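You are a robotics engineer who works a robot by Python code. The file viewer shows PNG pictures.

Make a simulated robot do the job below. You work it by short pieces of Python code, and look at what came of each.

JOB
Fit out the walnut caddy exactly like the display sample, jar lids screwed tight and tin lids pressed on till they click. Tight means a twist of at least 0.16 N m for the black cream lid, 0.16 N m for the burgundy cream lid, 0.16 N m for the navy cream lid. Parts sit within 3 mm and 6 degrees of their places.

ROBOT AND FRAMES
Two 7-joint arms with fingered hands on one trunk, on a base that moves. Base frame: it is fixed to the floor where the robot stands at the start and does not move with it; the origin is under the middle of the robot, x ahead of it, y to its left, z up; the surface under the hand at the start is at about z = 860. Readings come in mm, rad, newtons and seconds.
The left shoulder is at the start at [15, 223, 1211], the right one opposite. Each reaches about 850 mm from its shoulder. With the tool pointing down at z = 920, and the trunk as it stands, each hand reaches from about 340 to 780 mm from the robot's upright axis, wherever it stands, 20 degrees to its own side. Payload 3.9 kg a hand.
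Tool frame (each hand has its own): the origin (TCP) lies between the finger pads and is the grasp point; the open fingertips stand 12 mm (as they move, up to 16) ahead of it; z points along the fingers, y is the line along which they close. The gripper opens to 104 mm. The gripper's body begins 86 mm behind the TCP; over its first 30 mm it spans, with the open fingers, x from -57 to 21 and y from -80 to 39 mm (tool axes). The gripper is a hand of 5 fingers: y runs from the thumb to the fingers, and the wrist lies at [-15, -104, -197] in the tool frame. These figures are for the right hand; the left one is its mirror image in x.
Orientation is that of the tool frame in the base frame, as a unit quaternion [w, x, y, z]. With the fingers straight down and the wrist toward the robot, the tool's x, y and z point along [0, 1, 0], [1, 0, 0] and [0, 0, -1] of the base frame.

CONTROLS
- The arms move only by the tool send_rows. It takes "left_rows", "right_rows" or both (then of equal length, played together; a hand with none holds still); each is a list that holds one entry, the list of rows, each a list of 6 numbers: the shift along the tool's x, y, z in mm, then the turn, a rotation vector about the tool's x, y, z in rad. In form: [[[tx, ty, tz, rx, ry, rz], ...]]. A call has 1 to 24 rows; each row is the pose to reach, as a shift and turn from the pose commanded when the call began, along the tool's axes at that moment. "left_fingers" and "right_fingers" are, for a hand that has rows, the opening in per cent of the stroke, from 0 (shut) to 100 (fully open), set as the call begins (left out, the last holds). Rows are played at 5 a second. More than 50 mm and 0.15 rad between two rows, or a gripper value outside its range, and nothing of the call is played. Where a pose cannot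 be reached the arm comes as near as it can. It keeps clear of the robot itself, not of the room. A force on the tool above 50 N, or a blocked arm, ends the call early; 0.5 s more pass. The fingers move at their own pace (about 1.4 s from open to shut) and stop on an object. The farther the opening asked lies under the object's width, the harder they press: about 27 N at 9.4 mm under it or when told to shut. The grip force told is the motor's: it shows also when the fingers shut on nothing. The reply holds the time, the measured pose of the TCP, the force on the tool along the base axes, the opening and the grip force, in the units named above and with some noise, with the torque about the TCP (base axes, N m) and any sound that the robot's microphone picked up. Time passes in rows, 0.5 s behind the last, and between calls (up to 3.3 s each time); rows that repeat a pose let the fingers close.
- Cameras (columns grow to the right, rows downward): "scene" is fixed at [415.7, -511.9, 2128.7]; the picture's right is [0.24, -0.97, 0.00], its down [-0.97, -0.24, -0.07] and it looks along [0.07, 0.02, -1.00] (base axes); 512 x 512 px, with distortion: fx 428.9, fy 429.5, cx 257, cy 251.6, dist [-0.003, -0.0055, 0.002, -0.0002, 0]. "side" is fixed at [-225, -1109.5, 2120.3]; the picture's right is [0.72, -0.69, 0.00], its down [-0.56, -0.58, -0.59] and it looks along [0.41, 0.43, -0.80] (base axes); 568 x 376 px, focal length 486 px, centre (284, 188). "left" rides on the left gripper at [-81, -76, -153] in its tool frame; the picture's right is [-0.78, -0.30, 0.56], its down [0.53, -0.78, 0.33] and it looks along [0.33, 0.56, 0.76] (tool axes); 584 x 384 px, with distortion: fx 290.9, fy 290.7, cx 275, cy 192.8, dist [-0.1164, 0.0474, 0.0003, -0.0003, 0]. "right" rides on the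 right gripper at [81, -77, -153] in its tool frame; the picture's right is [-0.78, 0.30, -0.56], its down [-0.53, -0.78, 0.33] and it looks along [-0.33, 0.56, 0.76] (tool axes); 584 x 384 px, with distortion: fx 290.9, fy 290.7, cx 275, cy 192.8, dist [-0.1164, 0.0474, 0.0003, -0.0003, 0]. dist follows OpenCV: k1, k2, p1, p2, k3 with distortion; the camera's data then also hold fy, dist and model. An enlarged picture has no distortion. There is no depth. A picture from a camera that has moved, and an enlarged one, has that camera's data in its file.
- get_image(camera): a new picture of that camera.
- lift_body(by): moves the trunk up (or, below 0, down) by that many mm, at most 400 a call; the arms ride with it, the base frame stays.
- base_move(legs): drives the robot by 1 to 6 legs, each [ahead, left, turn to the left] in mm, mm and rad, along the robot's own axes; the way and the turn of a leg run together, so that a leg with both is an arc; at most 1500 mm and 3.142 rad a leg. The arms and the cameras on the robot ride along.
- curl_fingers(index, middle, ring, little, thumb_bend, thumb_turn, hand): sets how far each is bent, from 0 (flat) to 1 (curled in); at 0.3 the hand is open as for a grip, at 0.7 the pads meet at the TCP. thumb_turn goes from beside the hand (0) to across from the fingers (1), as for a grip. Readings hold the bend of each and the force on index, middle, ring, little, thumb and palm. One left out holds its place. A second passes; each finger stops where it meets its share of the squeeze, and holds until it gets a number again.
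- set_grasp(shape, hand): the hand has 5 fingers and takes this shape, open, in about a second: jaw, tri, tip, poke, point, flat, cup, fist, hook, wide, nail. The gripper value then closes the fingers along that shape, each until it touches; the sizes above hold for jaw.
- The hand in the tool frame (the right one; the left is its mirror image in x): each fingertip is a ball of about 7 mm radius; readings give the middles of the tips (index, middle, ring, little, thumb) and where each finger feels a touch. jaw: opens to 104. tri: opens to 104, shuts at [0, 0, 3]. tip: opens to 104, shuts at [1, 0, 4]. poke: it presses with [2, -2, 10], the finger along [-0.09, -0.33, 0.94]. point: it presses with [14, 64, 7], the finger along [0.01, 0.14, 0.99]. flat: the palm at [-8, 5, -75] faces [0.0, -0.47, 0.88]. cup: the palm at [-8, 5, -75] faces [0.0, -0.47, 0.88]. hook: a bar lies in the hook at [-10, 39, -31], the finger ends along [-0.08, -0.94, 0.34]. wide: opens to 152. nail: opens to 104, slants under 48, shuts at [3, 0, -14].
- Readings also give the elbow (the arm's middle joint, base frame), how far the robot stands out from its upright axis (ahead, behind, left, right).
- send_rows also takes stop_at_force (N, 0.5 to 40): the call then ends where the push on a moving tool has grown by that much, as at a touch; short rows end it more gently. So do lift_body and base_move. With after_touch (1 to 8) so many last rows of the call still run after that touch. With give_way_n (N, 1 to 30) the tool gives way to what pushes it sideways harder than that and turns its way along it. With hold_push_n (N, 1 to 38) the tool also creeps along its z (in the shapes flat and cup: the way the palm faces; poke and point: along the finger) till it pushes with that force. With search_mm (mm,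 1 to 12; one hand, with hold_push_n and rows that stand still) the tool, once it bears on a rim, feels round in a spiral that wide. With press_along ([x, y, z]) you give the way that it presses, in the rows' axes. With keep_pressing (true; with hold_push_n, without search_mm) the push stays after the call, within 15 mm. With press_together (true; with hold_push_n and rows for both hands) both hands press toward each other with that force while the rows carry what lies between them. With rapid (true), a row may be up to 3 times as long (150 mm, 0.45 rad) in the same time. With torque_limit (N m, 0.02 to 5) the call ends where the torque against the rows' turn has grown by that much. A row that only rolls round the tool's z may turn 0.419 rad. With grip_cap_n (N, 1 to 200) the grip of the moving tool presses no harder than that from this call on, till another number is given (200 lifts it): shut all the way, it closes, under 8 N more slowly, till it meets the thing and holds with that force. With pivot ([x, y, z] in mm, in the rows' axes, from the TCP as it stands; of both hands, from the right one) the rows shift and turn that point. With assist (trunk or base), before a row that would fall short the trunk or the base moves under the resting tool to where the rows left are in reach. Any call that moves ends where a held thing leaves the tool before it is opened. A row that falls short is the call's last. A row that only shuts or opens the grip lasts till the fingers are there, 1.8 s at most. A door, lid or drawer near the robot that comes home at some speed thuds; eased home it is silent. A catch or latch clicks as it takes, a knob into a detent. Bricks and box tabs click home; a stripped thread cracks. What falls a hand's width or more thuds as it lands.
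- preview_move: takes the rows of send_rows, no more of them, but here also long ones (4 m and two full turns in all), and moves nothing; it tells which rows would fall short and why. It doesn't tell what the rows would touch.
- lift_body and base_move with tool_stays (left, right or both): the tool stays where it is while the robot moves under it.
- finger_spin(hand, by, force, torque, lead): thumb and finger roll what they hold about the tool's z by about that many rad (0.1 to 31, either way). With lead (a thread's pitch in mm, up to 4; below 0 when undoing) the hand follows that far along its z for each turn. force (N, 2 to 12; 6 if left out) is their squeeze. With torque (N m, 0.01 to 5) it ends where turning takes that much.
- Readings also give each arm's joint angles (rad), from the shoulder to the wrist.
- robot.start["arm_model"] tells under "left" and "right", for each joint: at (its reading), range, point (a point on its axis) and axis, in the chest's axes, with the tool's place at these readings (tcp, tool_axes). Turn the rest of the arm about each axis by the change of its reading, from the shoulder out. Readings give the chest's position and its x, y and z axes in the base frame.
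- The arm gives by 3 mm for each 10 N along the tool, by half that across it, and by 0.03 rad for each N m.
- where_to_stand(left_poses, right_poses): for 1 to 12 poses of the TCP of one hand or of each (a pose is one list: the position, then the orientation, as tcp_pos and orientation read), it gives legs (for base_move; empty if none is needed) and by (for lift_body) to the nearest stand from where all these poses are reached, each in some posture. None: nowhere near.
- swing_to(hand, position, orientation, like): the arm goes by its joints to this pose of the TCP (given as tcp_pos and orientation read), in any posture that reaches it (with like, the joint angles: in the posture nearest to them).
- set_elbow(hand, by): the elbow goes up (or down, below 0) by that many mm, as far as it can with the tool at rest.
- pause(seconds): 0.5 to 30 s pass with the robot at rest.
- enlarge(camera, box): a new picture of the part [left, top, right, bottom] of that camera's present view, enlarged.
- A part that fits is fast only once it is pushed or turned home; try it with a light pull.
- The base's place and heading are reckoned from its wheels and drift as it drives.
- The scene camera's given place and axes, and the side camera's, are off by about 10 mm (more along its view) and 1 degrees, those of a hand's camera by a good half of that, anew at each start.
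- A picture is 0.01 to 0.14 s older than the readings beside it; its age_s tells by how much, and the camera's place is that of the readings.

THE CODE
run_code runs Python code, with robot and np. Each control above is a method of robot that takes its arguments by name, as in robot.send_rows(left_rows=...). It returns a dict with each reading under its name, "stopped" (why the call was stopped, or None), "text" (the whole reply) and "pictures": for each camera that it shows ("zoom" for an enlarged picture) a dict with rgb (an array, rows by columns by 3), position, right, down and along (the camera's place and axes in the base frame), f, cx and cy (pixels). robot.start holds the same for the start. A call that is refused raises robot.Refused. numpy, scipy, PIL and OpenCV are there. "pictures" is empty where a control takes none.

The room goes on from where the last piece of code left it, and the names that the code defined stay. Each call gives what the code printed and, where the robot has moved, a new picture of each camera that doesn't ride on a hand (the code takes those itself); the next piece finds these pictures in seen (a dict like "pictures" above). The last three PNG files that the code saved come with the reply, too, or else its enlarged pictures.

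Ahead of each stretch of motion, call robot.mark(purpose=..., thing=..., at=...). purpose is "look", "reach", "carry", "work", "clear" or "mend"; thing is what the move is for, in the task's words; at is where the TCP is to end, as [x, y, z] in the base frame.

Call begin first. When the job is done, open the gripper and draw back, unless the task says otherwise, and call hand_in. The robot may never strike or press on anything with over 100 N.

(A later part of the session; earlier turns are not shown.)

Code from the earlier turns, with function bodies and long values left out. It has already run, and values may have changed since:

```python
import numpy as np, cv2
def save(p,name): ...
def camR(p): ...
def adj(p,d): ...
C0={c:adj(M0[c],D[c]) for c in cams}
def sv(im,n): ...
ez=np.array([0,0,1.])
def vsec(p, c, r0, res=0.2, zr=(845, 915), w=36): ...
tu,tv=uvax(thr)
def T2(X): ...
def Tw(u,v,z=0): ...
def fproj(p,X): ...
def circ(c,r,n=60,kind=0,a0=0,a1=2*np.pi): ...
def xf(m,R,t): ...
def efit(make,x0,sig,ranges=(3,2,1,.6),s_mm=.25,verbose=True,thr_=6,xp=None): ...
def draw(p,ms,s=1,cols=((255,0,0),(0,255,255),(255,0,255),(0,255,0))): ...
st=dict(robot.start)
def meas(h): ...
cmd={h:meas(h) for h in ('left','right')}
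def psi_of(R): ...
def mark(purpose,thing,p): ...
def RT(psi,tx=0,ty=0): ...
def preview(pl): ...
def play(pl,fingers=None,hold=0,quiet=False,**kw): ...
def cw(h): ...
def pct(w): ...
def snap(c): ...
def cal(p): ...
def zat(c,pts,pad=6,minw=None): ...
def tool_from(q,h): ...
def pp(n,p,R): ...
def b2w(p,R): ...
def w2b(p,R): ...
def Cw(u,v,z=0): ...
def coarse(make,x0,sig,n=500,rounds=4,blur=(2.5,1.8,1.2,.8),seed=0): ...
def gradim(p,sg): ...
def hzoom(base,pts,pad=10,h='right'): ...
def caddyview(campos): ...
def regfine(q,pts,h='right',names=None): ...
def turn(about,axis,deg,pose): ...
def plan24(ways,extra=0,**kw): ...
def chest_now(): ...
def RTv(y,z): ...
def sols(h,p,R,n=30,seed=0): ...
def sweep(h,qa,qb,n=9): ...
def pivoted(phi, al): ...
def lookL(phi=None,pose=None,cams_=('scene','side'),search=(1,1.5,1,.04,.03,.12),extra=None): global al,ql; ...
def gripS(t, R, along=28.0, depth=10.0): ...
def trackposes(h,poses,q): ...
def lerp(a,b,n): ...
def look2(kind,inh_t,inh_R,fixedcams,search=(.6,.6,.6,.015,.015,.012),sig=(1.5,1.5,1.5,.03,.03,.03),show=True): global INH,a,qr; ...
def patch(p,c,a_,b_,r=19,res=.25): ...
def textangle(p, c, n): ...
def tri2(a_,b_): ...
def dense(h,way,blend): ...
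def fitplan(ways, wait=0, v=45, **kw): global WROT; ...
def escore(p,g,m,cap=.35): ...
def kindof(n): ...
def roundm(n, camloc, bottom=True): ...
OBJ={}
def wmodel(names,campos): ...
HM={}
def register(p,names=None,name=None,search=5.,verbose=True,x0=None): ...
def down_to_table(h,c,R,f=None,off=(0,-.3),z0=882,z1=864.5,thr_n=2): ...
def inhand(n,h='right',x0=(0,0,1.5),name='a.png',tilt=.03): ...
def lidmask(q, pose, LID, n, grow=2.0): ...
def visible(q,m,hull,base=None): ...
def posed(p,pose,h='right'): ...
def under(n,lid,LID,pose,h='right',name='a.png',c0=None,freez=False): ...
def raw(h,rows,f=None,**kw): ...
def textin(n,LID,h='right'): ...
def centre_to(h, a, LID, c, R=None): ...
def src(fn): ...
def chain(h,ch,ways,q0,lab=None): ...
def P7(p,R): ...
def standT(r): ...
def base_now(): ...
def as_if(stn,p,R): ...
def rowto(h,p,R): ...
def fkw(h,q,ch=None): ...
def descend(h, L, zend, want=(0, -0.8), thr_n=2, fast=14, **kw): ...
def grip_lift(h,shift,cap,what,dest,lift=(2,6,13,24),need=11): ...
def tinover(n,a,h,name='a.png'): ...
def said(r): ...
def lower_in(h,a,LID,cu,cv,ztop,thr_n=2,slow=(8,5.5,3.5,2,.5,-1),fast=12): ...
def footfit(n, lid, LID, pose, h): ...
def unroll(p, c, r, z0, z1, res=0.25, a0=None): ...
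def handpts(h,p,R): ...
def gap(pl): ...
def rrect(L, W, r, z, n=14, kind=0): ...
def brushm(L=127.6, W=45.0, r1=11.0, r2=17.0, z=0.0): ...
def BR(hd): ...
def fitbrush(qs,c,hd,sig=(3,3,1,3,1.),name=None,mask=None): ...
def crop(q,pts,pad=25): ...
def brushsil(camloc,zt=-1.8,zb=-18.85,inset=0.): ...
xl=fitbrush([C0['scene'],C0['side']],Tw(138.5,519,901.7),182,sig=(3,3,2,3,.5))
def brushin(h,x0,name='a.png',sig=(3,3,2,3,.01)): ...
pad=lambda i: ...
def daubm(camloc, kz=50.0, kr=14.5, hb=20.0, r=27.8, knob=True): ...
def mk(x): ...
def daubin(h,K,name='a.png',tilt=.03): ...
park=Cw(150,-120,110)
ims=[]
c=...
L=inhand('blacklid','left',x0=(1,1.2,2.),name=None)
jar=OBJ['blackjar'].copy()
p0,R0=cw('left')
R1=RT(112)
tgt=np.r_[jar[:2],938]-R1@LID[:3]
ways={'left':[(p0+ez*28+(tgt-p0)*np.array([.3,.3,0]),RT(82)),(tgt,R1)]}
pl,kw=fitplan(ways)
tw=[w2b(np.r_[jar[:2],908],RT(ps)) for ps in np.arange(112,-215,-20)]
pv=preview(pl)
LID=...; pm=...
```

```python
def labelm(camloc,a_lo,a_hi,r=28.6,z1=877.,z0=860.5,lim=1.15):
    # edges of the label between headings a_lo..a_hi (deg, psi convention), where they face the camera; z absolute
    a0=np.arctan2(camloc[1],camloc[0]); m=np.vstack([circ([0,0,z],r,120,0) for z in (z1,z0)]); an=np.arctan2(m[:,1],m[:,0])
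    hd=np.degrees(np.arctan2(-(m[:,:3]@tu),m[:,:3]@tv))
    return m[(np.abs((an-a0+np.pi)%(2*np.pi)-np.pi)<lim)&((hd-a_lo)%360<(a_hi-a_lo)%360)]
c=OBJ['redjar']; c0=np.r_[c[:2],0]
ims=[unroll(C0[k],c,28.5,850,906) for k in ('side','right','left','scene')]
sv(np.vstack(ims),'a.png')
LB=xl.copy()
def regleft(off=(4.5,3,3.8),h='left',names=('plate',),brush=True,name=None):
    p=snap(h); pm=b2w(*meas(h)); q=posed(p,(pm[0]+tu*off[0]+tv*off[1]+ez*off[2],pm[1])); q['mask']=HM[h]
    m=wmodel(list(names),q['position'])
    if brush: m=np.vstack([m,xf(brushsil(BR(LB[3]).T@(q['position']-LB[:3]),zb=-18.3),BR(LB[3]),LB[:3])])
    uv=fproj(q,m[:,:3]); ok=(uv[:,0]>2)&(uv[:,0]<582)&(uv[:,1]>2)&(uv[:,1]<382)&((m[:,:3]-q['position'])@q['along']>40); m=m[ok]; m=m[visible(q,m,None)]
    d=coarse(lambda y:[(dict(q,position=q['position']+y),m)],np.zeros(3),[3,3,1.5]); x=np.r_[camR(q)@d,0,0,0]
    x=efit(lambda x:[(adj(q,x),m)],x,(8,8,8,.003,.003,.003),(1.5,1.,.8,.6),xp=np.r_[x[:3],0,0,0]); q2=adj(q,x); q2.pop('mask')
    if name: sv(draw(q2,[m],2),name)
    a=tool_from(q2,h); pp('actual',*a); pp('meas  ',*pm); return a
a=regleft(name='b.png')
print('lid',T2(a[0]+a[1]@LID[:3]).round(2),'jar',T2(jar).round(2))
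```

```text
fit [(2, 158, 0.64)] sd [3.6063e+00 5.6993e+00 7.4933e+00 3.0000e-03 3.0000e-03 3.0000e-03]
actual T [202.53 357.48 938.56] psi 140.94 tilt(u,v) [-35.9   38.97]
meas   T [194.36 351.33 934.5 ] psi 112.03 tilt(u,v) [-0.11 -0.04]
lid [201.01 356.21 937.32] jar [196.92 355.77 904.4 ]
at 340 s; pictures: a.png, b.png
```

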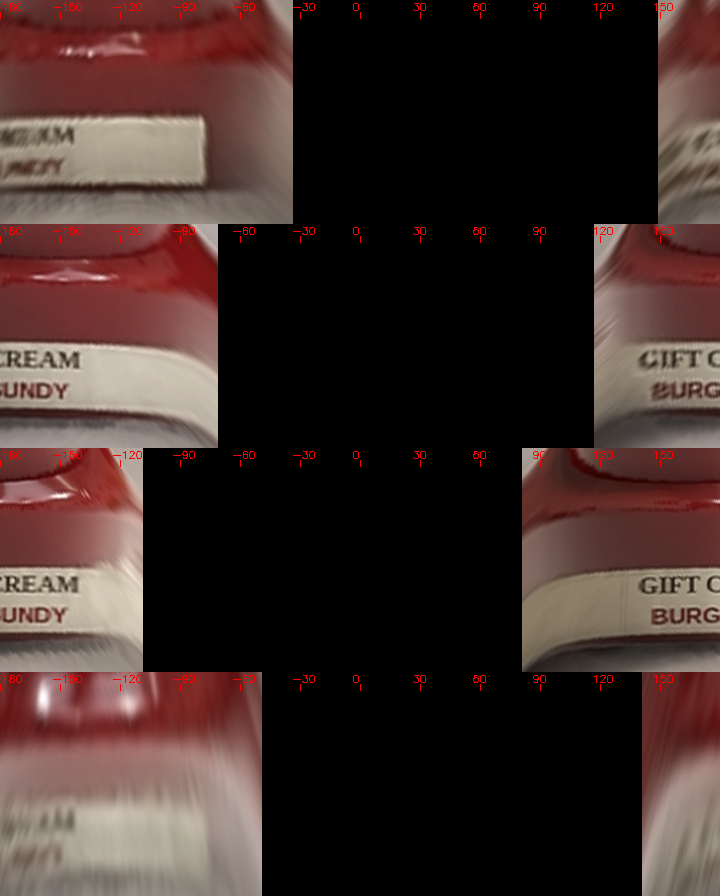

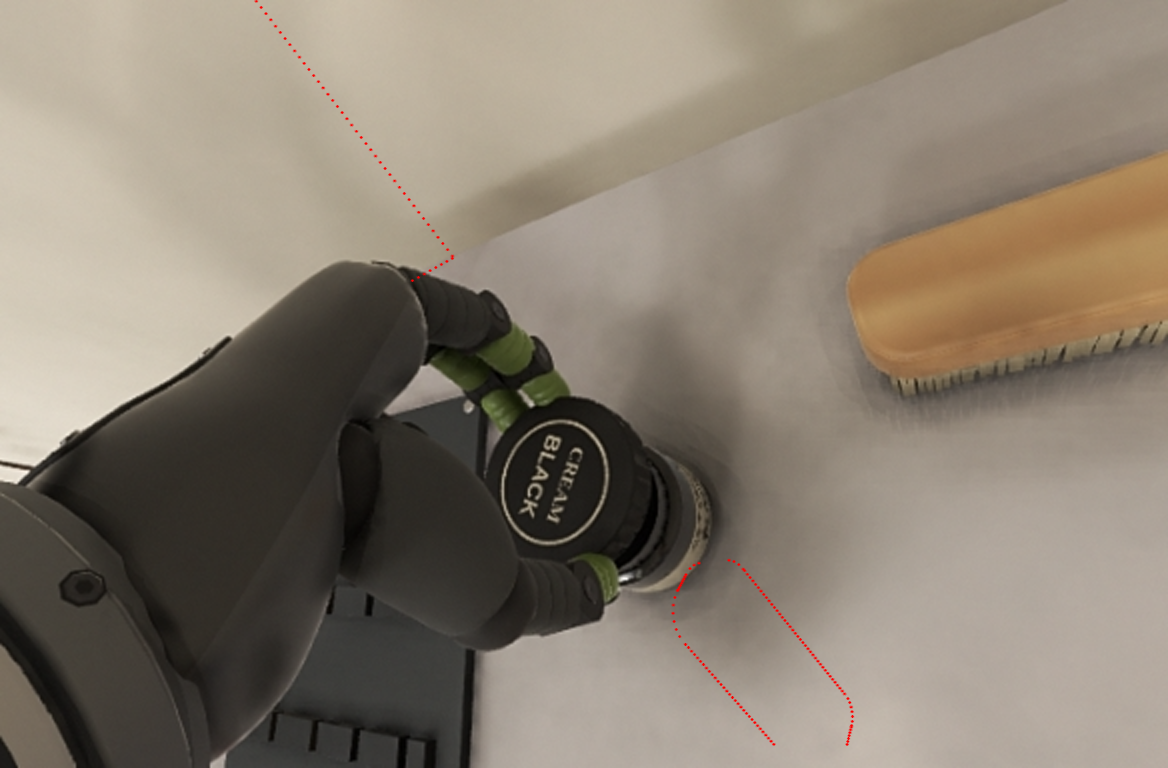

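```python
def regleft(off=(4.5,3,3.8),h='left',names=('plate',),brush=True,name=None,full=False):
    p=snap(h); pm=b2w(*meas(h)); q=posed(p,(pm[0]+tu*off[0]+tv*off[1]+ez*off[2],pm[1]),h); q['mask']=HM[h]
    m=wmodel(list(names),q['position'])
    if brush: m=np.vstack([m,xf(brushsil(BR(LB[3]).T@(q['position']-LB[:3]),zb=-18.3),BR(LB[3]),LB[:3])])
    uv=fproj(q,m[:,:3]); ok=(uv[:,0]>2)&(uv[:,0]<582)&(uv[:,1]>2)&(uv[:,1]<382)&((m[:,:3]-q['position'])@q['along']>40); m=m[ok]; m=m[visible(q,m,None)]
    d=coarse(lambda y:[(dict(q,position=q['position']+y),m)],np.zeros(3),[3,3,1.5]); x=np.r_[camR(q)@d,0,0,0]
    x=efit(lambda x:[(adj(q,x),m)],x,(8,8,8,.003,.003,.003),(1.5,1.,.8,.6),xp=np.r_[x[:3],0,0,0]); q2=adj(q,x); q2.pop('mask')
    if name: sv(draw(q2,[m],2),name)
    a=tool_from(q2,h); pp('actual',*a); pp('meas  ',*pm); return a
a=regleft(name='b.png')
print('lid',T2(a[0]+a[1]@LID[:3]).round(2),'jar',T2(jar).round(2))
LAB={'blackjar':12.,'redjar':179.5,'navyjar':-72.}
def jarunder(n,lid,LID,pose,h,name='a.png',c0=None,lab=None,neck=True):
    q=posed(snap(h),pose,h); c=np.r_[(OBJ[n] if c0 is None else c0)[:2],0]; lab=LAB[n] if lab is None else lab
    z=hzoom(q,[c+e+ez*zz for e in ([32,32,0],[-32,-32,0],[32,-32,0],[-32,32,0]) for zz in (857,904)],4,h)
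    cl=q['position']-c; a0=np.arctan2(cl[1],cl[0])
    m=np.vstack([labelm(cl,lab-100,lab+100,z1=876.3,z0=859.8)]+[np.array([[28.5*np.cos(t),28.5*np.sin(t),zz,0,0,1,0] for zz in np.linspace(861,892,14)]) for t in (a0+s*np.arccos(28.5/np.hypot(*cl[:2])) for s in (1,-1))])
    if neck: m=np.vstack([m,circ([0,0,904.4],25.9,30,0,a0-1.2,a0+1.2)])
    m=m[visible(q,xf(m,np.eye(3),c),lidmask(q,pose,LID,lid) if LID is not None else None)]
    mk=lambda x:[(z,xf(m,np.eye(3),x))]
    x=efit(mk,c,(3,3,.05),ranges=(6,4,2,1,.6)); x[2]=904.4; out=[x]
    if LID is not None: lc=pose[0]+pose[1]@LID[:3]; print(n,'T',T2(x).round(2),'lid top T',T2(lc).round(2),'need',(T2(x)-T2(lc))[:2].round(2)); out.append(lc)
    else: print(n,'T',T2(x).round(2))
    if name:
        w=dict(z); w['rgb']=(255*(z['rgb']/255.)**.7).astype(np.uint8); sv(cv2.resize(draw(w,[xf(m,np.eye(3),np.r_[x[:2],0])],1),None,fx=1.6,fy=1.6),name)
    return out
x,lc=jarunder('blackjar','blacklid',LID,a,'left')
```

```text
fit [(55, 116, 0.27)] sd [0.8067 0.7125 0.8578 0.0028 0.0025 0.0025]
actual T [198.65 356.03 939.46] psi 111.97 tilt(u,v) [-0.1  -0.09]
meas   T [194.36 351.33 934.5 ] psi 112.03 tilt(u,v) [-0.11 -0.04]
lid [196.69 354.89 938.9 ] jar [196.92 355.77 904.4 ]
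  fit [(107, 142, 0.14)] sd [0.0857 0.1048 0.05  ]
blackjar T [198.48 352.53 904.4 ] lid top T [196.69 354.89 938.9 ] need [ 1.79 -2.35]
at 340 s; pictures: b.png, a.png
```

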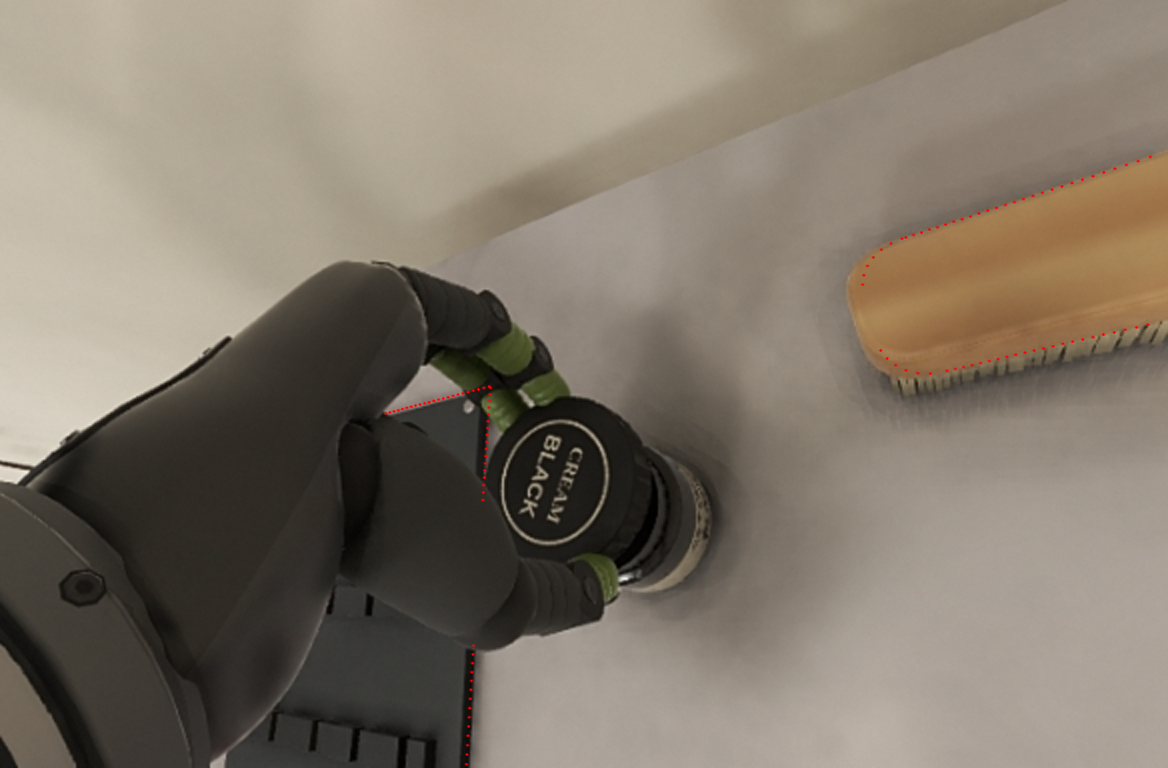

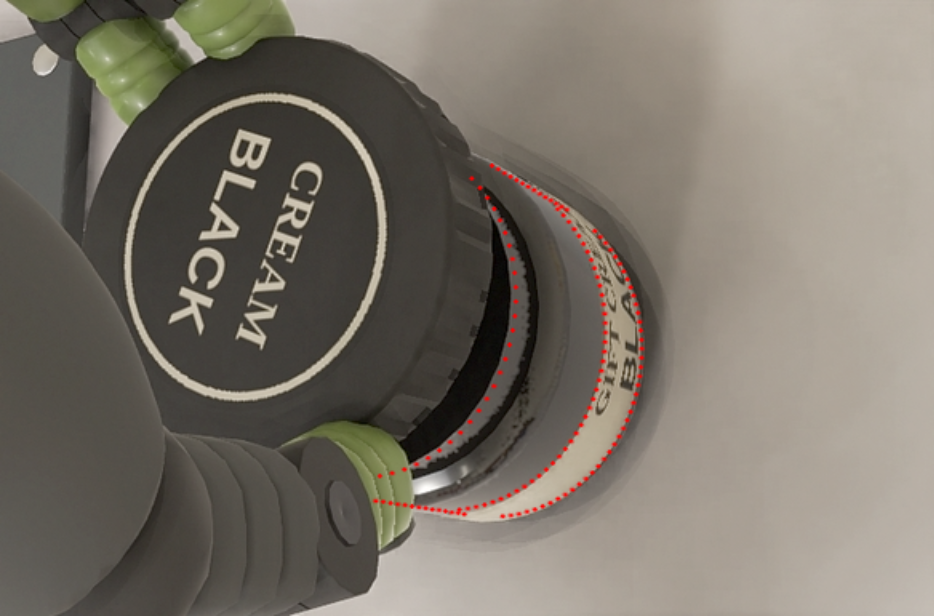

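```python
c=np.r_[OBJ['redjar'][:2],0]; qs=[C0[k] for k in ('side','right','left')]
def jm(cl,lab,r,z1,z0,rn=25.9,zn=904.4,far=True):
    a0=np.arctan2(cl[1],cl[0]); m=labelm(cl,lab-100,lab+100,r=r,z1=z1,z0=z0,lim=1.25)
    s_=[np.array([[r*np.cos(t),r*np.sin(t),zz,0,0,1,0] for zz in np.linspace(862,890,14)]) for t in (a0+s*np.arccos(r/np.hypot(*cl[:2])) for s in (1,-1))]
    return np.vstack([m]+s_+([circ([0,0,zn],rn,60,0)] if far else []))
mk=lambda x:[(q,xf(jm(q['position']-c,179.5,*x[2:]),np.eye(3),np.r_[x[:2],0])) for q in qs]
x=efit(mk,np.r_[c[:2],29.3,877,860.5,25.9,904.4],(1,1,1,2,2,1,1),ranges=(3,2,1.2,.8,.6)); print(T2(np.r_[x[:2],0]).round(2),x[2:].round(2))
JP=x[2:].copy()
ims=[]
for q,m in mk(x):
    uv=fproj(q,m[:,:3]); lo=(uv.min(0)-15).astype(int); hi=(uv.max(0)+15).astype(int); im=draw(q,[m],2)[2*lo[1]:2*hi[1],2*lo[0]:2*hi[0]]; ims.append(cv2.resize(im,(int(500*im.shape[1]/im.shape[0]),500)))
sv(np.hstack(ims),'a.png')
```

```text
fit [(135, 164, 0.1), (119, 184, 0.28), (167, 182, 0.1)] sd [0.0961 0.0522 0.0864 0.1642 0.1607 0.0545 0.106 ]
[434.57 342.24   0.  ] [ 28.91 876.7  860.34  25.56 904.25]
Traceback (most recent call last):
  File "code178", line 11, in <module>
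    uv=fproj(q,m[:,:3]); lo=(uv.min(0)-15).astype(int); hi=(uv.max(0)+15).astype(int); im=draw(q,[m],2)[2*lo[1]:2*hi[1],2*lo[0]:2*hi[0]]; ims.append(cv2.resize(im,(int(500*im.shape[1]/im.shape[0]),500)))
                                                                                                                                                                        ~~~~~~~~~~~~~~~^~~~~~~~~~~~
ZeroDivisionError: division by zero
at 340 s; pictures: none, as the robot has not moved
```

```python
def jarunder(n,lid,LID,pose,h,name='a.png',c0=None,lab=None,neck=True,sz=.05,ranges=(4,2.5,1.5,1,.6)):
    q=posed(snap(h),pose,h); c=np.r_[(OBJ[n] if c0 is None else c0)[:2],0]; lab=LAB[n] if lab is None else lab
    z=hzoom(q,[c+e+ez*zz for e in ([32,32,0],[-32,-32,0],[32,-32,0],[-32,32,0]) for zz in (857,904)],4,h)
    cl=q['position']-c; a0=np.arctan2(cl[1],cl[0])
    m=jm(cl,lab,29.,876.7,860.3,far=False)
    if neck: m=np.vstack([m,circ([0,0,904.25],25.6,30,0,a0-1.2,a0+1.2)])
    m=m[visible(q,xf(m,np.eye(3),c),lidmask(q,pose,LID,lid) if LID is not None else None)]
    mk=lambda x:[(z,xf(m,np.eye(3),x))]
    x=efit(mk,c,(3,3,sz),ranges=ranges); x0=x.copy(); x[2]+=904.25; out=[x]
    if LID is not None: lc=pose[0]+pose[1]@LID[:3]; print(n,'T',T2(x).round(2),'lid top T',T2(lc).round(2),'need',(T2(x)-T2(lc))[:2].round(2)); out.append(lc)
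    else: print(n,'T',T2(x).round(2))
    if name:
        w=dict(z); w['rgb']=(255*(z['rgb']/255.)**.7).astype(np.uint8); sv(cv2.resize(draw(w,[xf(m,np.eye(3),x0)],1),None,fx=1.6,fy=1.6),name)
    return out
x,lc=jarunder('blackjar','blacklid',LID,a,'left',name=None)
x2,lc2=jarunder('blackjar','blacklid',LID,a,'left',sz=3)
zd=cal(zat('side',[jar+ez*45,jar-ez*50],8)); 
sv((255*(vsec(zd,jar,0,res=.15,zr=(825,975),w=50)/255.)**.6).astype(np.uint8),'b.png')
```

```text
fit [(119, 145, 0.15)] sd [0.0869 0.0969 0.05  ]
blackjar T [198.22 352.37 904.25] lid top T [196.69 354.89 938.9 ] need [ 1.53 -2.52]
  fit [(123, 145, 0.1)] sd [0.2715 0.2701 0.9478]
blackjar T [198.85 353.25 907.02] lid top T [196.69 354.89 938.9 ] need [ 2.16 -1.63]
at 340 s; pictures: a.png, b.png
```

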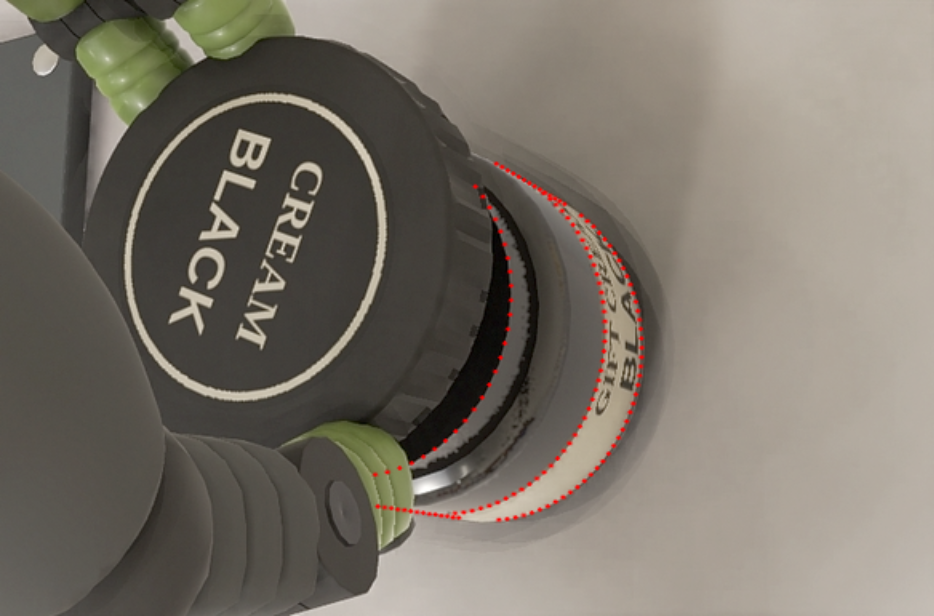

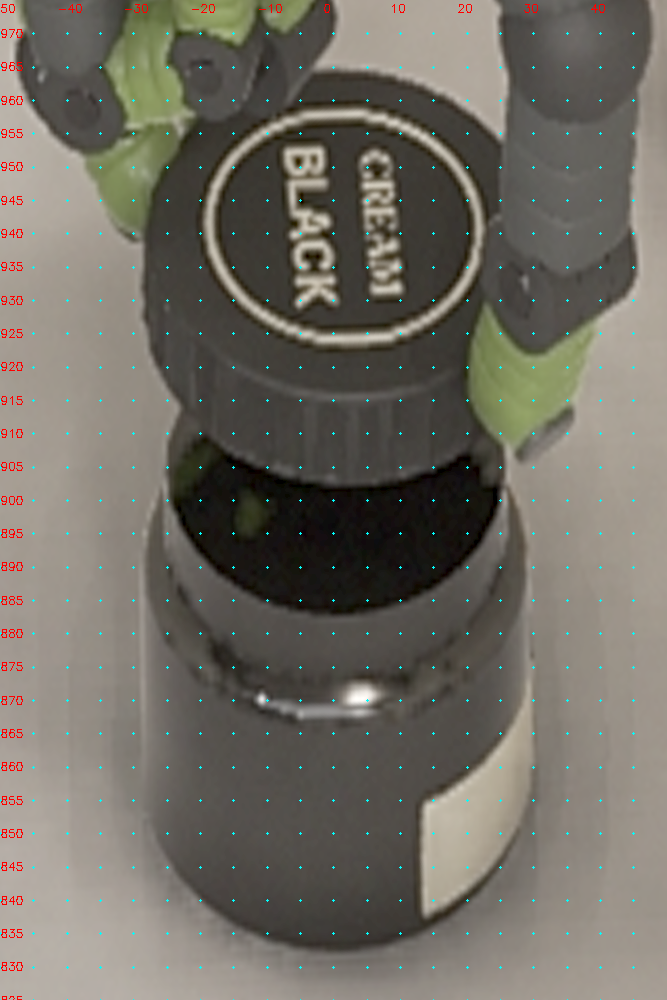

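```python
cmd['left']=w2b(a[0]-ez*1.2,RT(psi_of(a[1]))); p0,R0=cw('left'); d=tu*1.8-tv*2.15
OBJ['blackjar']=Tw(198.5,352.75,904.25); jar=OBJ['blackjar']
r=play({'left':[w2b(p0+d*s-ez*z,R0) for s,z in ((.8,6),(1,13),(1,17.5))]})
LID=inhand('blacklid','left',x0=LID[:3],name=None)
a2=cw('left'); x,lc=jarunder('blackjar','blacklid',LID,a2,'left',neck=False)
def sidecheck(n,lid,lc,lab=None,cam='side',name=None):
    # lid against jar across the fixed camera's line of sight
    c=np.r_[OBJ[n][:2],0]; z=cal(zat(cam,[c+ez*945,c+ez*850],8)); cl=z['position']-c; d=np.r_[cl[:2],0]/np.hypot(*cl[:2]); e=np.cross(ez,d); lab=LAB[n] if lab is None else lab
    m=jm(cl,lab,29.,876.7,860.3,far=False); m=np.vstack([m,circ([0,0,857.3],28.7,30,0,np.arctan2(d[1],d[0])-1.2,np.arctan2(d[1],d[0])+1.2)])
    xj=efit(lambda x:[(z,xf(m,np.eye(3),x))],c,(3,3,.05),ranges=(4,2.5,1.5,1,.6),verbose=False)
    ml=circ([0,0,0],20.3,90,1); mk=lambda x:[(z,xf(ml,np.eye(3),np.r_[xj[:2],0]+e*x[0]+ez*x[1]))]
    y=coarse(mk,np.array([0,lc[2]]),[3,3.]); y=efit(mk,y,(3,3),ranges=(2,1.5,1,.6),verbose=False)
    print('side: need along',T2(np.r_[e[:2],0]+Tw(0,0,0))[:2].round(2),round(-y[0],2),'lid top if centred',round(y[1],2))
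    if name:
        w=dict(z); w['rgb']=(255*(z['rgb']/255.)**.6).astype(np.uint8); sv(draw(w,[xf(m,np.eye(3),xj),mk(y)[0][1]],1),name)
    return xj,y,e
xj,y,e=sidecheck('blackjar','blacklid',lc,name='b.png')
```

```text
t=341.3 stopped: None ["left joints allow a turn about the tool's z of: [5.411, -0.349]"]
  left T [197.5 349.3 919.6] psi 111.92 tilt [ 0.12 -0.34] F [-0.2, 0.0, 0.1] Tq [-0.03, 0.02, 0.02] w 48.9 grip 17.4 [7.9, 9.8, 0.1, 0.0, 16.9, 0.0]
  fit [(109, 171, 0.14), (138, 171, 0.16)] sd [0.1795 0.1852 0.3801 0.0075 0.0077]
blacklid in tool [0.14 2.02 0.3 ] tilt deg [-0.13  0.65]
  fit [(104, 112, 0.09)] sd [0.0852 0.0835 0.05  ]
blackjar T [198.39 353.59 904.25] lid top T [198.62 352.99 920.46] need [-0.24  0.59]
side: need along [0.47 0.89] 0.27 lid top if centred 920.55
at 341 s; pictures: scene, side, a.png, b.png
```

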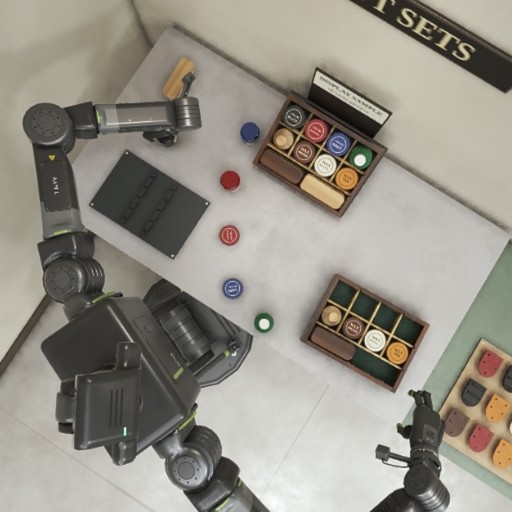

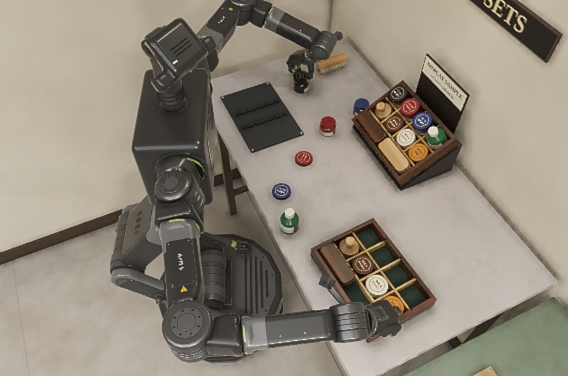

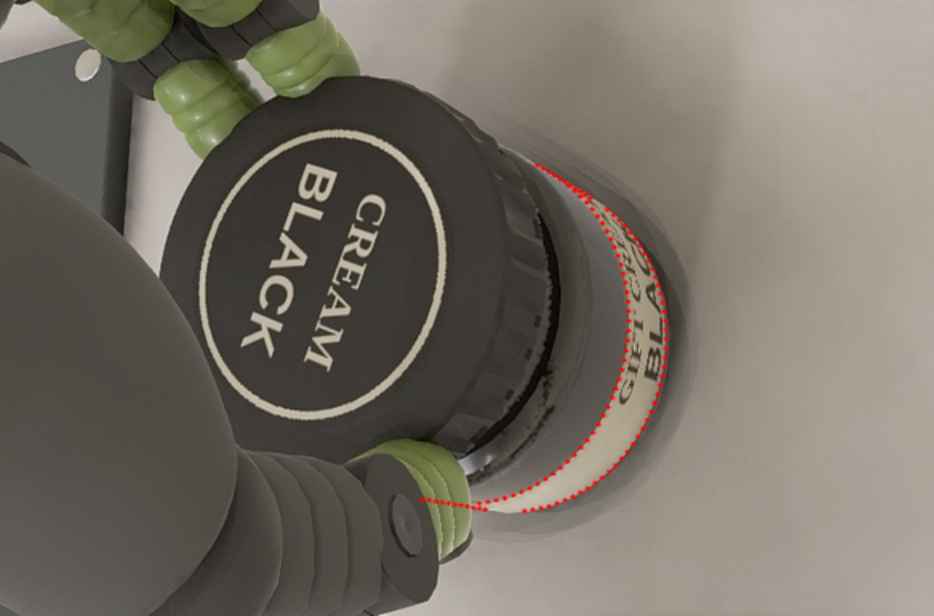

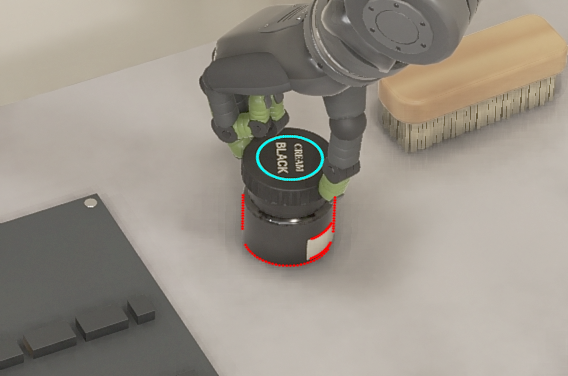

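```python
p0,R0=cw('left'); d=tv*.5
mark('work','black cream lid',np.r_[jar[:2],908])
r=play({'left':[w2b(p0+d-ez*z,R0) for z in (2.5,4.5,6,7.5,9,10.5,12,13.5,15)]},stop_at_force=4); said(r)
LID=inhand('blacklid','left',x0=LID[:3],name='a.png')
xj,y,e=sidecheck('blackjar','blacklid',np.r_[0,0,912.],name='b.png')
```

```text
t=343.4 stopped: stopped in row 8 (left hand): the force on the tool changed by as much as was asked; the commanded pose now lies on the row's line, as far along as the tool got ["left joints allow a turn about the tool's z of: [5.411, -0.349]", "stopped in row 8 (left hand): the force on the tool changed by as much as was asked; the commanded pose now lies on the row's line, as far along as the tool got"]
  left T [196.1 347.5 908.6] psi 111.92 tilt [ 0.24 -0.34] F [-0.1, 1.1, 2.8] Tq [0.02, 0.0, 0.0] w 48.6 grip 17.0 [8.7, 9.6, 0.0, 0.0, 16.3, 0.1]
stopped in row 8 (left hand): the force on the tool changed by as much as was asked; the commanded pose now lies on the row's line, as far along as the tool got
  fit [(115, 171, 0.14), (113, 171, 0.05)] sd [0.198  0.2064 0.3973 0.0081 0.0076]
blacklid in tool [ 0.31  2.44 -0.14] tilt deg [-0.21  0.31]
side: need along [0.47 0.89] 0.23 lid top if centred 911.54
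at 343 s; pictures: scene, side, a.png, b.png
```

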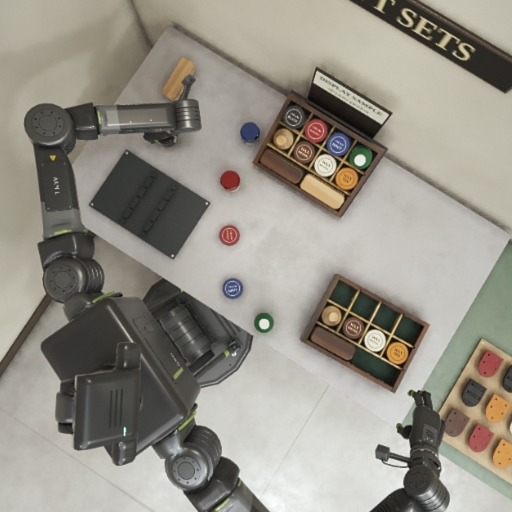

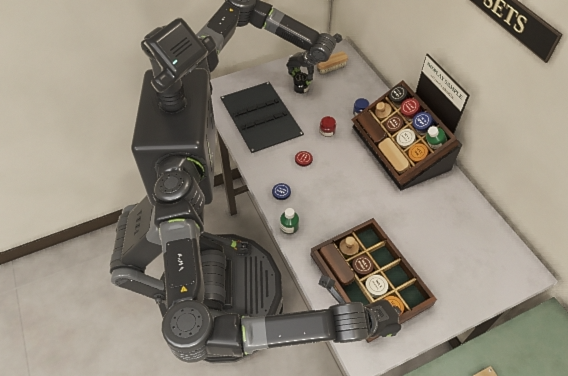

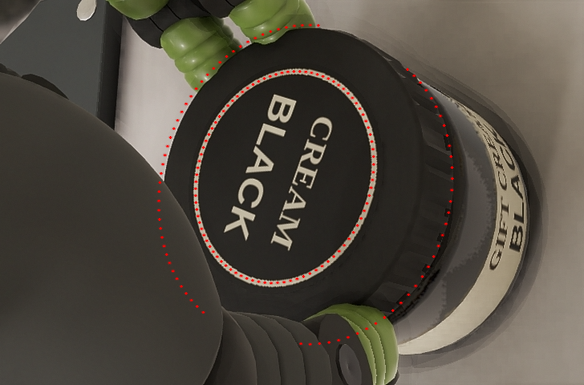

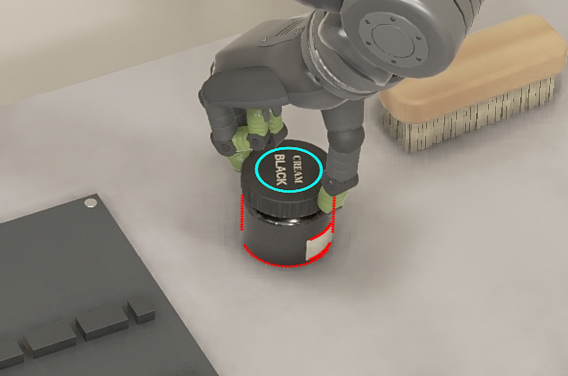

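```python
def labedge(n,cam='side',name=None,c=None):
    c=OBJ[n] if c is None else c; z=cal(zat(cam,[np.r_[c[:2],945],np.r_[c[:2],850]],8)); im=unroll(z,c,29.,852,915)
    if name: sv((255*(im/255.)**.6).astype(np.uint8),name)
    return im
def twist(h,ang,step,push,tl,f=None,hold=0,**kw):
    n=int(np.ceil(abs(ang)/step)); rows=[[0,0,0,0,0,float(ang*(i+1)/n)] for i in range(n)]; rows=[[0]*6]*hold+rows
    k=dict(kw)
    if push: k['hold_push_n']=push
    if tl: k['torque_limit']=tl
    return raw(h,rows,f,**k)
im0=labedge('blackjar')
r=twist('left',np.radians(100),.22,6,.2)
print(st['left_touch'],st['left_joint angles'])
LID=inhand('blacklid','left',x0=LID[:3],name='a.png'); dt=textin('blacklid',LID,'left')
xj,y,e=sidecheck('blackjar','blacklid',np.r_[0,0,911.],name='b.png')
im1=labedge('blackjar'); sv((255*(np.vstack([im0,im1])/255.)**.6).astype(np.uint8),'c.png')
```

```text
t=345.4 stopped: None ["left joints allow a turn about the tool's z of: [3.665, -2.094]"]
  left T [196.7 346.9 906.3] psi 12.13 tilt [0.25 0.07] F [0.6, -1.1, 4.0] Tq [0.02, 0.02, 0.03] w 49.0 grip 16.7 [9.0, 10.2, 0.0, 0.1, 16.6, 0.0]

[[-7.2, 27.9, 3.0], [6.1, 27.9, 2.4], None, None, [-1.4, -29.0, 2.2]] [1.592, 1.707, -1.902, 2.073, 0.763, -0.99, 1.264]
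  fit [(116, 171, 0.13), (137, 171, 0.17)] sd [0.1878 0.1959 0.3864 0.0072 0.0075]
blacklid in tool [-0.    2.08 -0.72] tilt deg [ 1.1  -0.06]
text -122.0 score 1.0 psi 12.1
side: need along [0.47 0.89] 0.2 lid top if centred 910.56
at 345 s; pictures: scene, side, a.png, b.png, c.png
```

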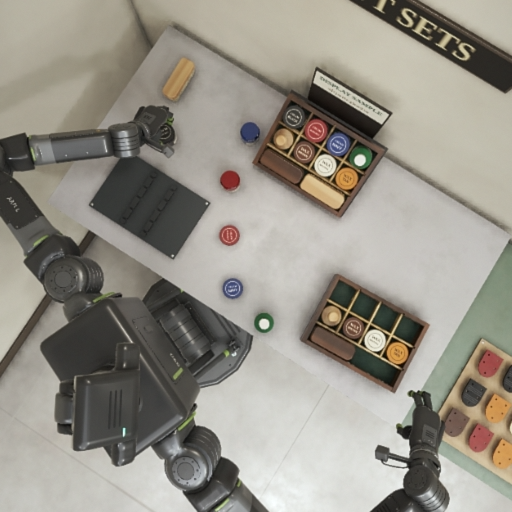

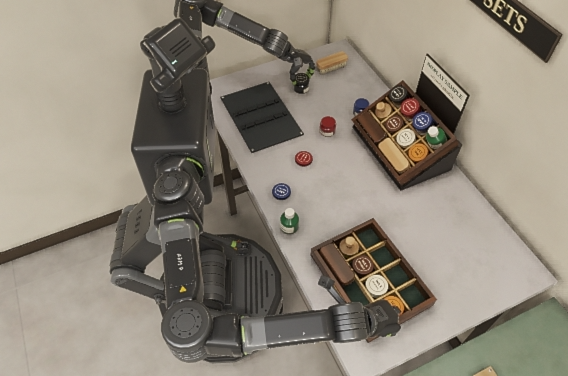

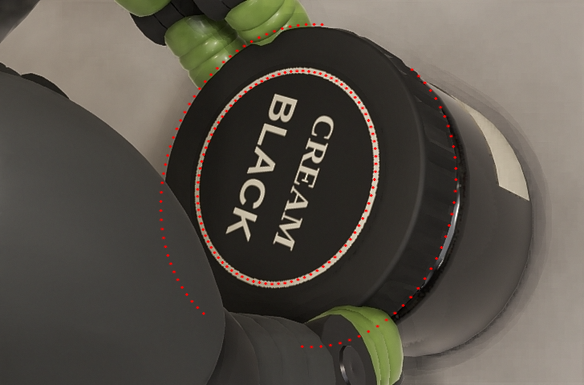

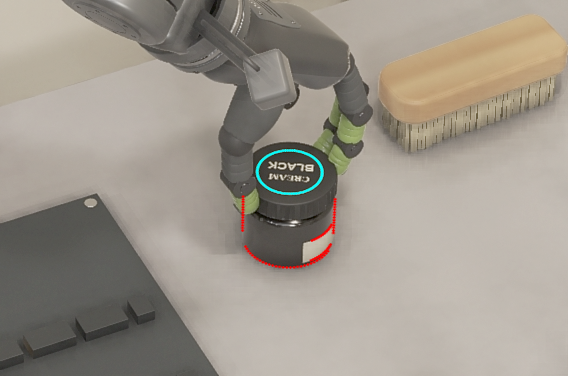

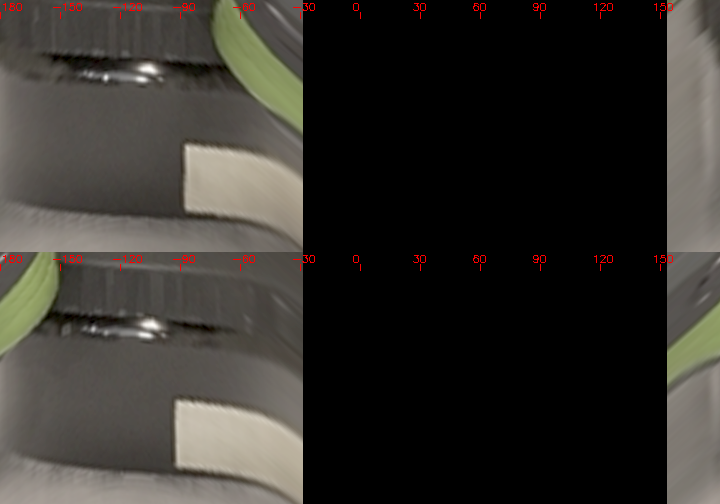

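```python
print(T2(b2w(st['left_elbow'],np.eye(3))[0]).round(0))
r=twist('left',np.radians(200),.22,9,.2)
print(st['left_touch'],st['left_joint angles'],T2(b2w(st['left_elbow'],np.eye(3))[0]).round(0))
LID=inhand('blacklid','left',x0=LID[:3],name='a.png'); dt=textin('blacklid',LID,'left')
xj,y,e=sidecheck('blackjar','blacklid',np.r_[0,0,909.],name='b.png')
im2=labedge('blackjar'); sv((255*(np.vstack([im1,im2])/255.)**.6).astype(np.uint8),'c.png')
```

```text
[  17.   22. 1195.]
t=349.1 stopped: None ["left joints allow a turn about the tool's z of: [0.175, -2.618]"]
  left T [196.1 347.4 904.4] psi 172.03 tilt [-0.11 -0.47] F [-1.0, -1.7, 7.3] Tq [0.07, 0.05, 0.05] w 48.3 grip 17.7 [9.2, 8.8, 0.1, 0.0, 16.0, 0.0]

[[-7.9, 27.3, 4.5], [6.2, 26.8, 3.1], None, None, [-2.3, -30.2, 2.6]] [1.489, 1.133, -1.749, 1.187, 1.826, -1.92, -2.845] [ 117.  175. 1179.]
  fit [(113, 171, 0.19), (113, 171, 0.05)] sd [0.1998 0.2104 0.4007 0.0079 0.0074]
blacklid in tool [-0.29  1.29 -1.13] tilt deg [-0.24 -0.13]
text 40.0 score 1.0 psi 172.0
side: need along [0.47 0.89] 0.26 lid top if centred 908.3
at 349 s; pictures: scene, side, a.png, b.png, c.png
```

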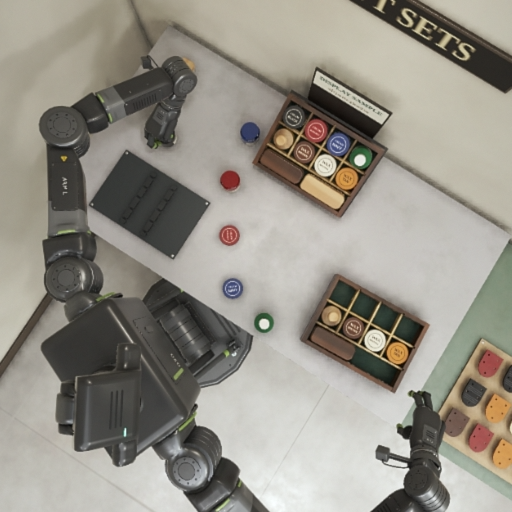

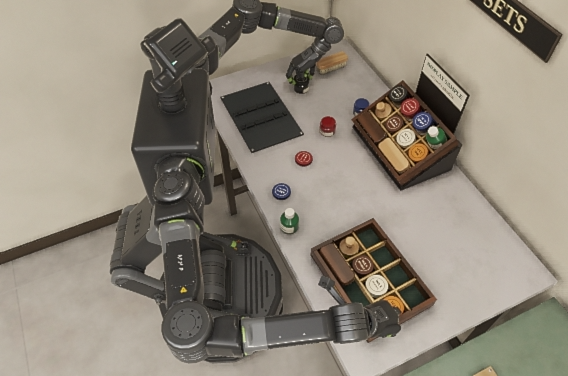

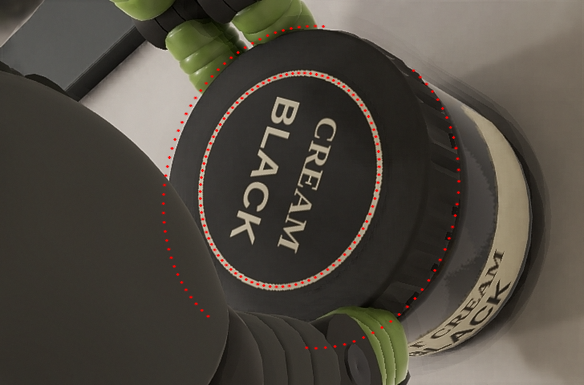

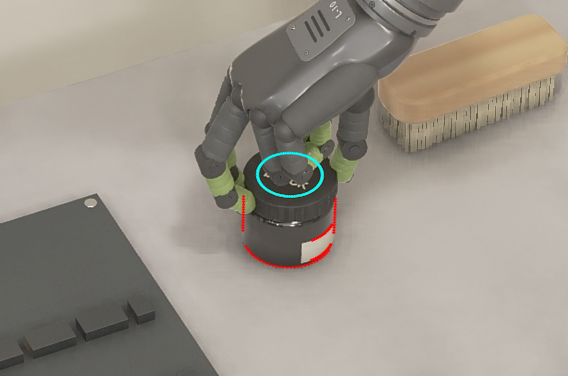

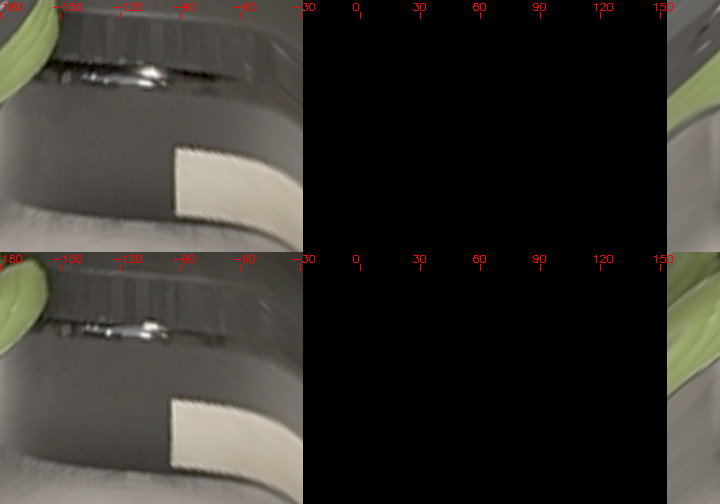

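```python
rows=[[0,0,-2,0,0,0],[0,0,-4,0,0,0]]+[[0,0,-5.5,0,0,-float(a_)] for a_ in np.linspace(0,np.radians(188),10)[1:]]
r=raw('left',rows,pct(70))
L=inhand('blacklid','left',x0=(0,1.3,2.),name='a.png'); print(st['left_joint angles'])
```

```text
t=352.0 stopped: None ["left joints allow a turn about the tool's z of: [0.349, -2.269]"]
  left T [197.  348.  906.6] psi -0.03 tilt [ 0.01 -0.41] F [0.3, 0.2, 0.6] Tq [0.0, 0.02, 0.0] w 70.1 grip 0.0 [0.0, 0.1, 0.0, 0.0, 0.0, 0.0]

  fit [(104, 171, 0.16), (145, 171, 0.15)] sd [0.1833 0.1847 0.3783 0.0067 0.0071]
blacklid in tool [0.84 3.72 1.35] tilt deg [1.38 0.31]
[1.346, 1.744, -1.681, 2.037, 0.881, -0.791, 1.004]
at 352 s; pictures: scene, side, a.png
```

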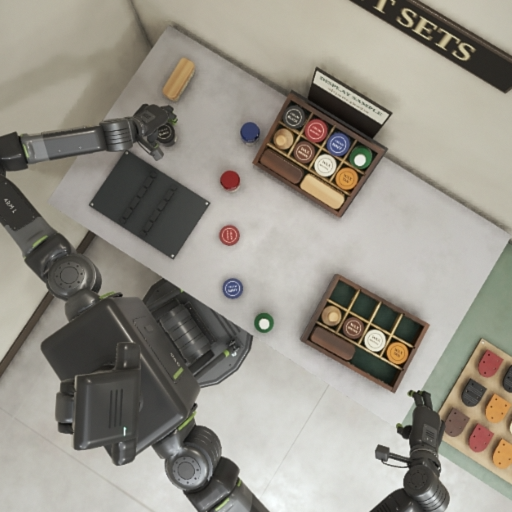

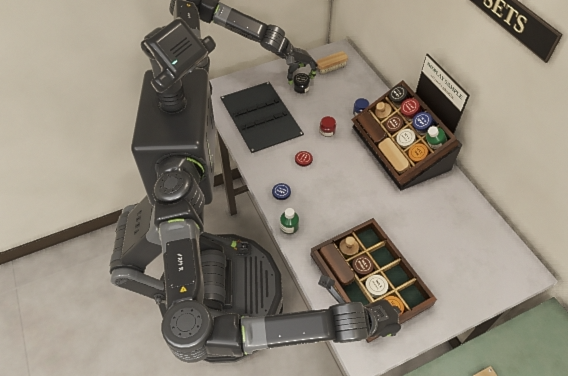

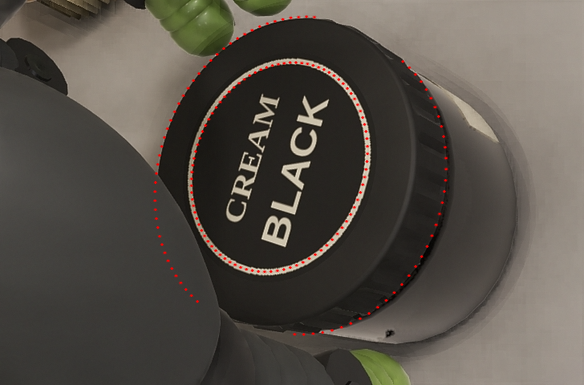

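```python
r=raw('left',[[0,2,-.8,0,0,0]]*5,0,grip_cap_n=22); print(st['left_touch'])
r=twist('left',np.radians(160),.16,10,.12)
print(st['left_touch'],st['left_joint angles'])
LID=inhand('blacklid','left',x0=(.8,1.8,.8),name='a.png'); dt=textin('blacklid',LID,'left')
xj,y,e=sidecheck('blackjar','blacklid',np.r_[0,0,907.],name='b.png')
im3=labedge('blackjar'); sv((255*(np.vstack([im2,im3])/255.)**.6).astype(np.uint8),'c.png')
```

```text
t=353.7 stopped: None ["left joints allow a turn about the tool's z of: [0.349, -2.269]"]
  left T [195.9 349.  906.5] psi -0.19 tilt [-0.05 -0.32] F [0.0, -0.4, 0.3] Tq [0.01, -0.02, -0.01] w 47.9 grip 22.3 [9.8, 11.1, 0.0, 0.0, 20.9, 0.0]

[[-9.7, 27.1, 4.3], [7.1, 26.5, 2.4], None, None, [0.0, -30.0, 2.8]]
t=359.9 stopped: None ["left joints allow a turn about the tool's z of: [0.698, -2.094]"]
  left T [198.  350.8 902.8] psi -159.60 tilt [-0.07 -0.57] F [0.5, -1.4, 9.9] Tq [-0.01, 0.12, 0.09] w 47.3 grip 21.4 [10.8, 12.3, 0.0, 0.0, 23.2, 0.1]

[[-8.1, 27.4, 4.2], [7.1, 27.7, 3.9], None, None, [-0.3, -30.0, 1.8]] [1.358, 1.171, -1.557, 1.079, 1.981, -1.868, -2.491]
  fit [(106, 171, 0.2), (117, 171, 0.11)] sd [0.225  0.2319 0.4396 0.0083 0.0078]
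blacklid in tool [ 0.46  1.54 -1.6 ] tilt deg [-0.32  0.22]
text -110.0 score 0.9 psi -159.6
side: need along [0.47 0.89] 0.89 lid top if centred 906.78
at 360 s; pictures: scene, side, a.png, b.png, c.png
```

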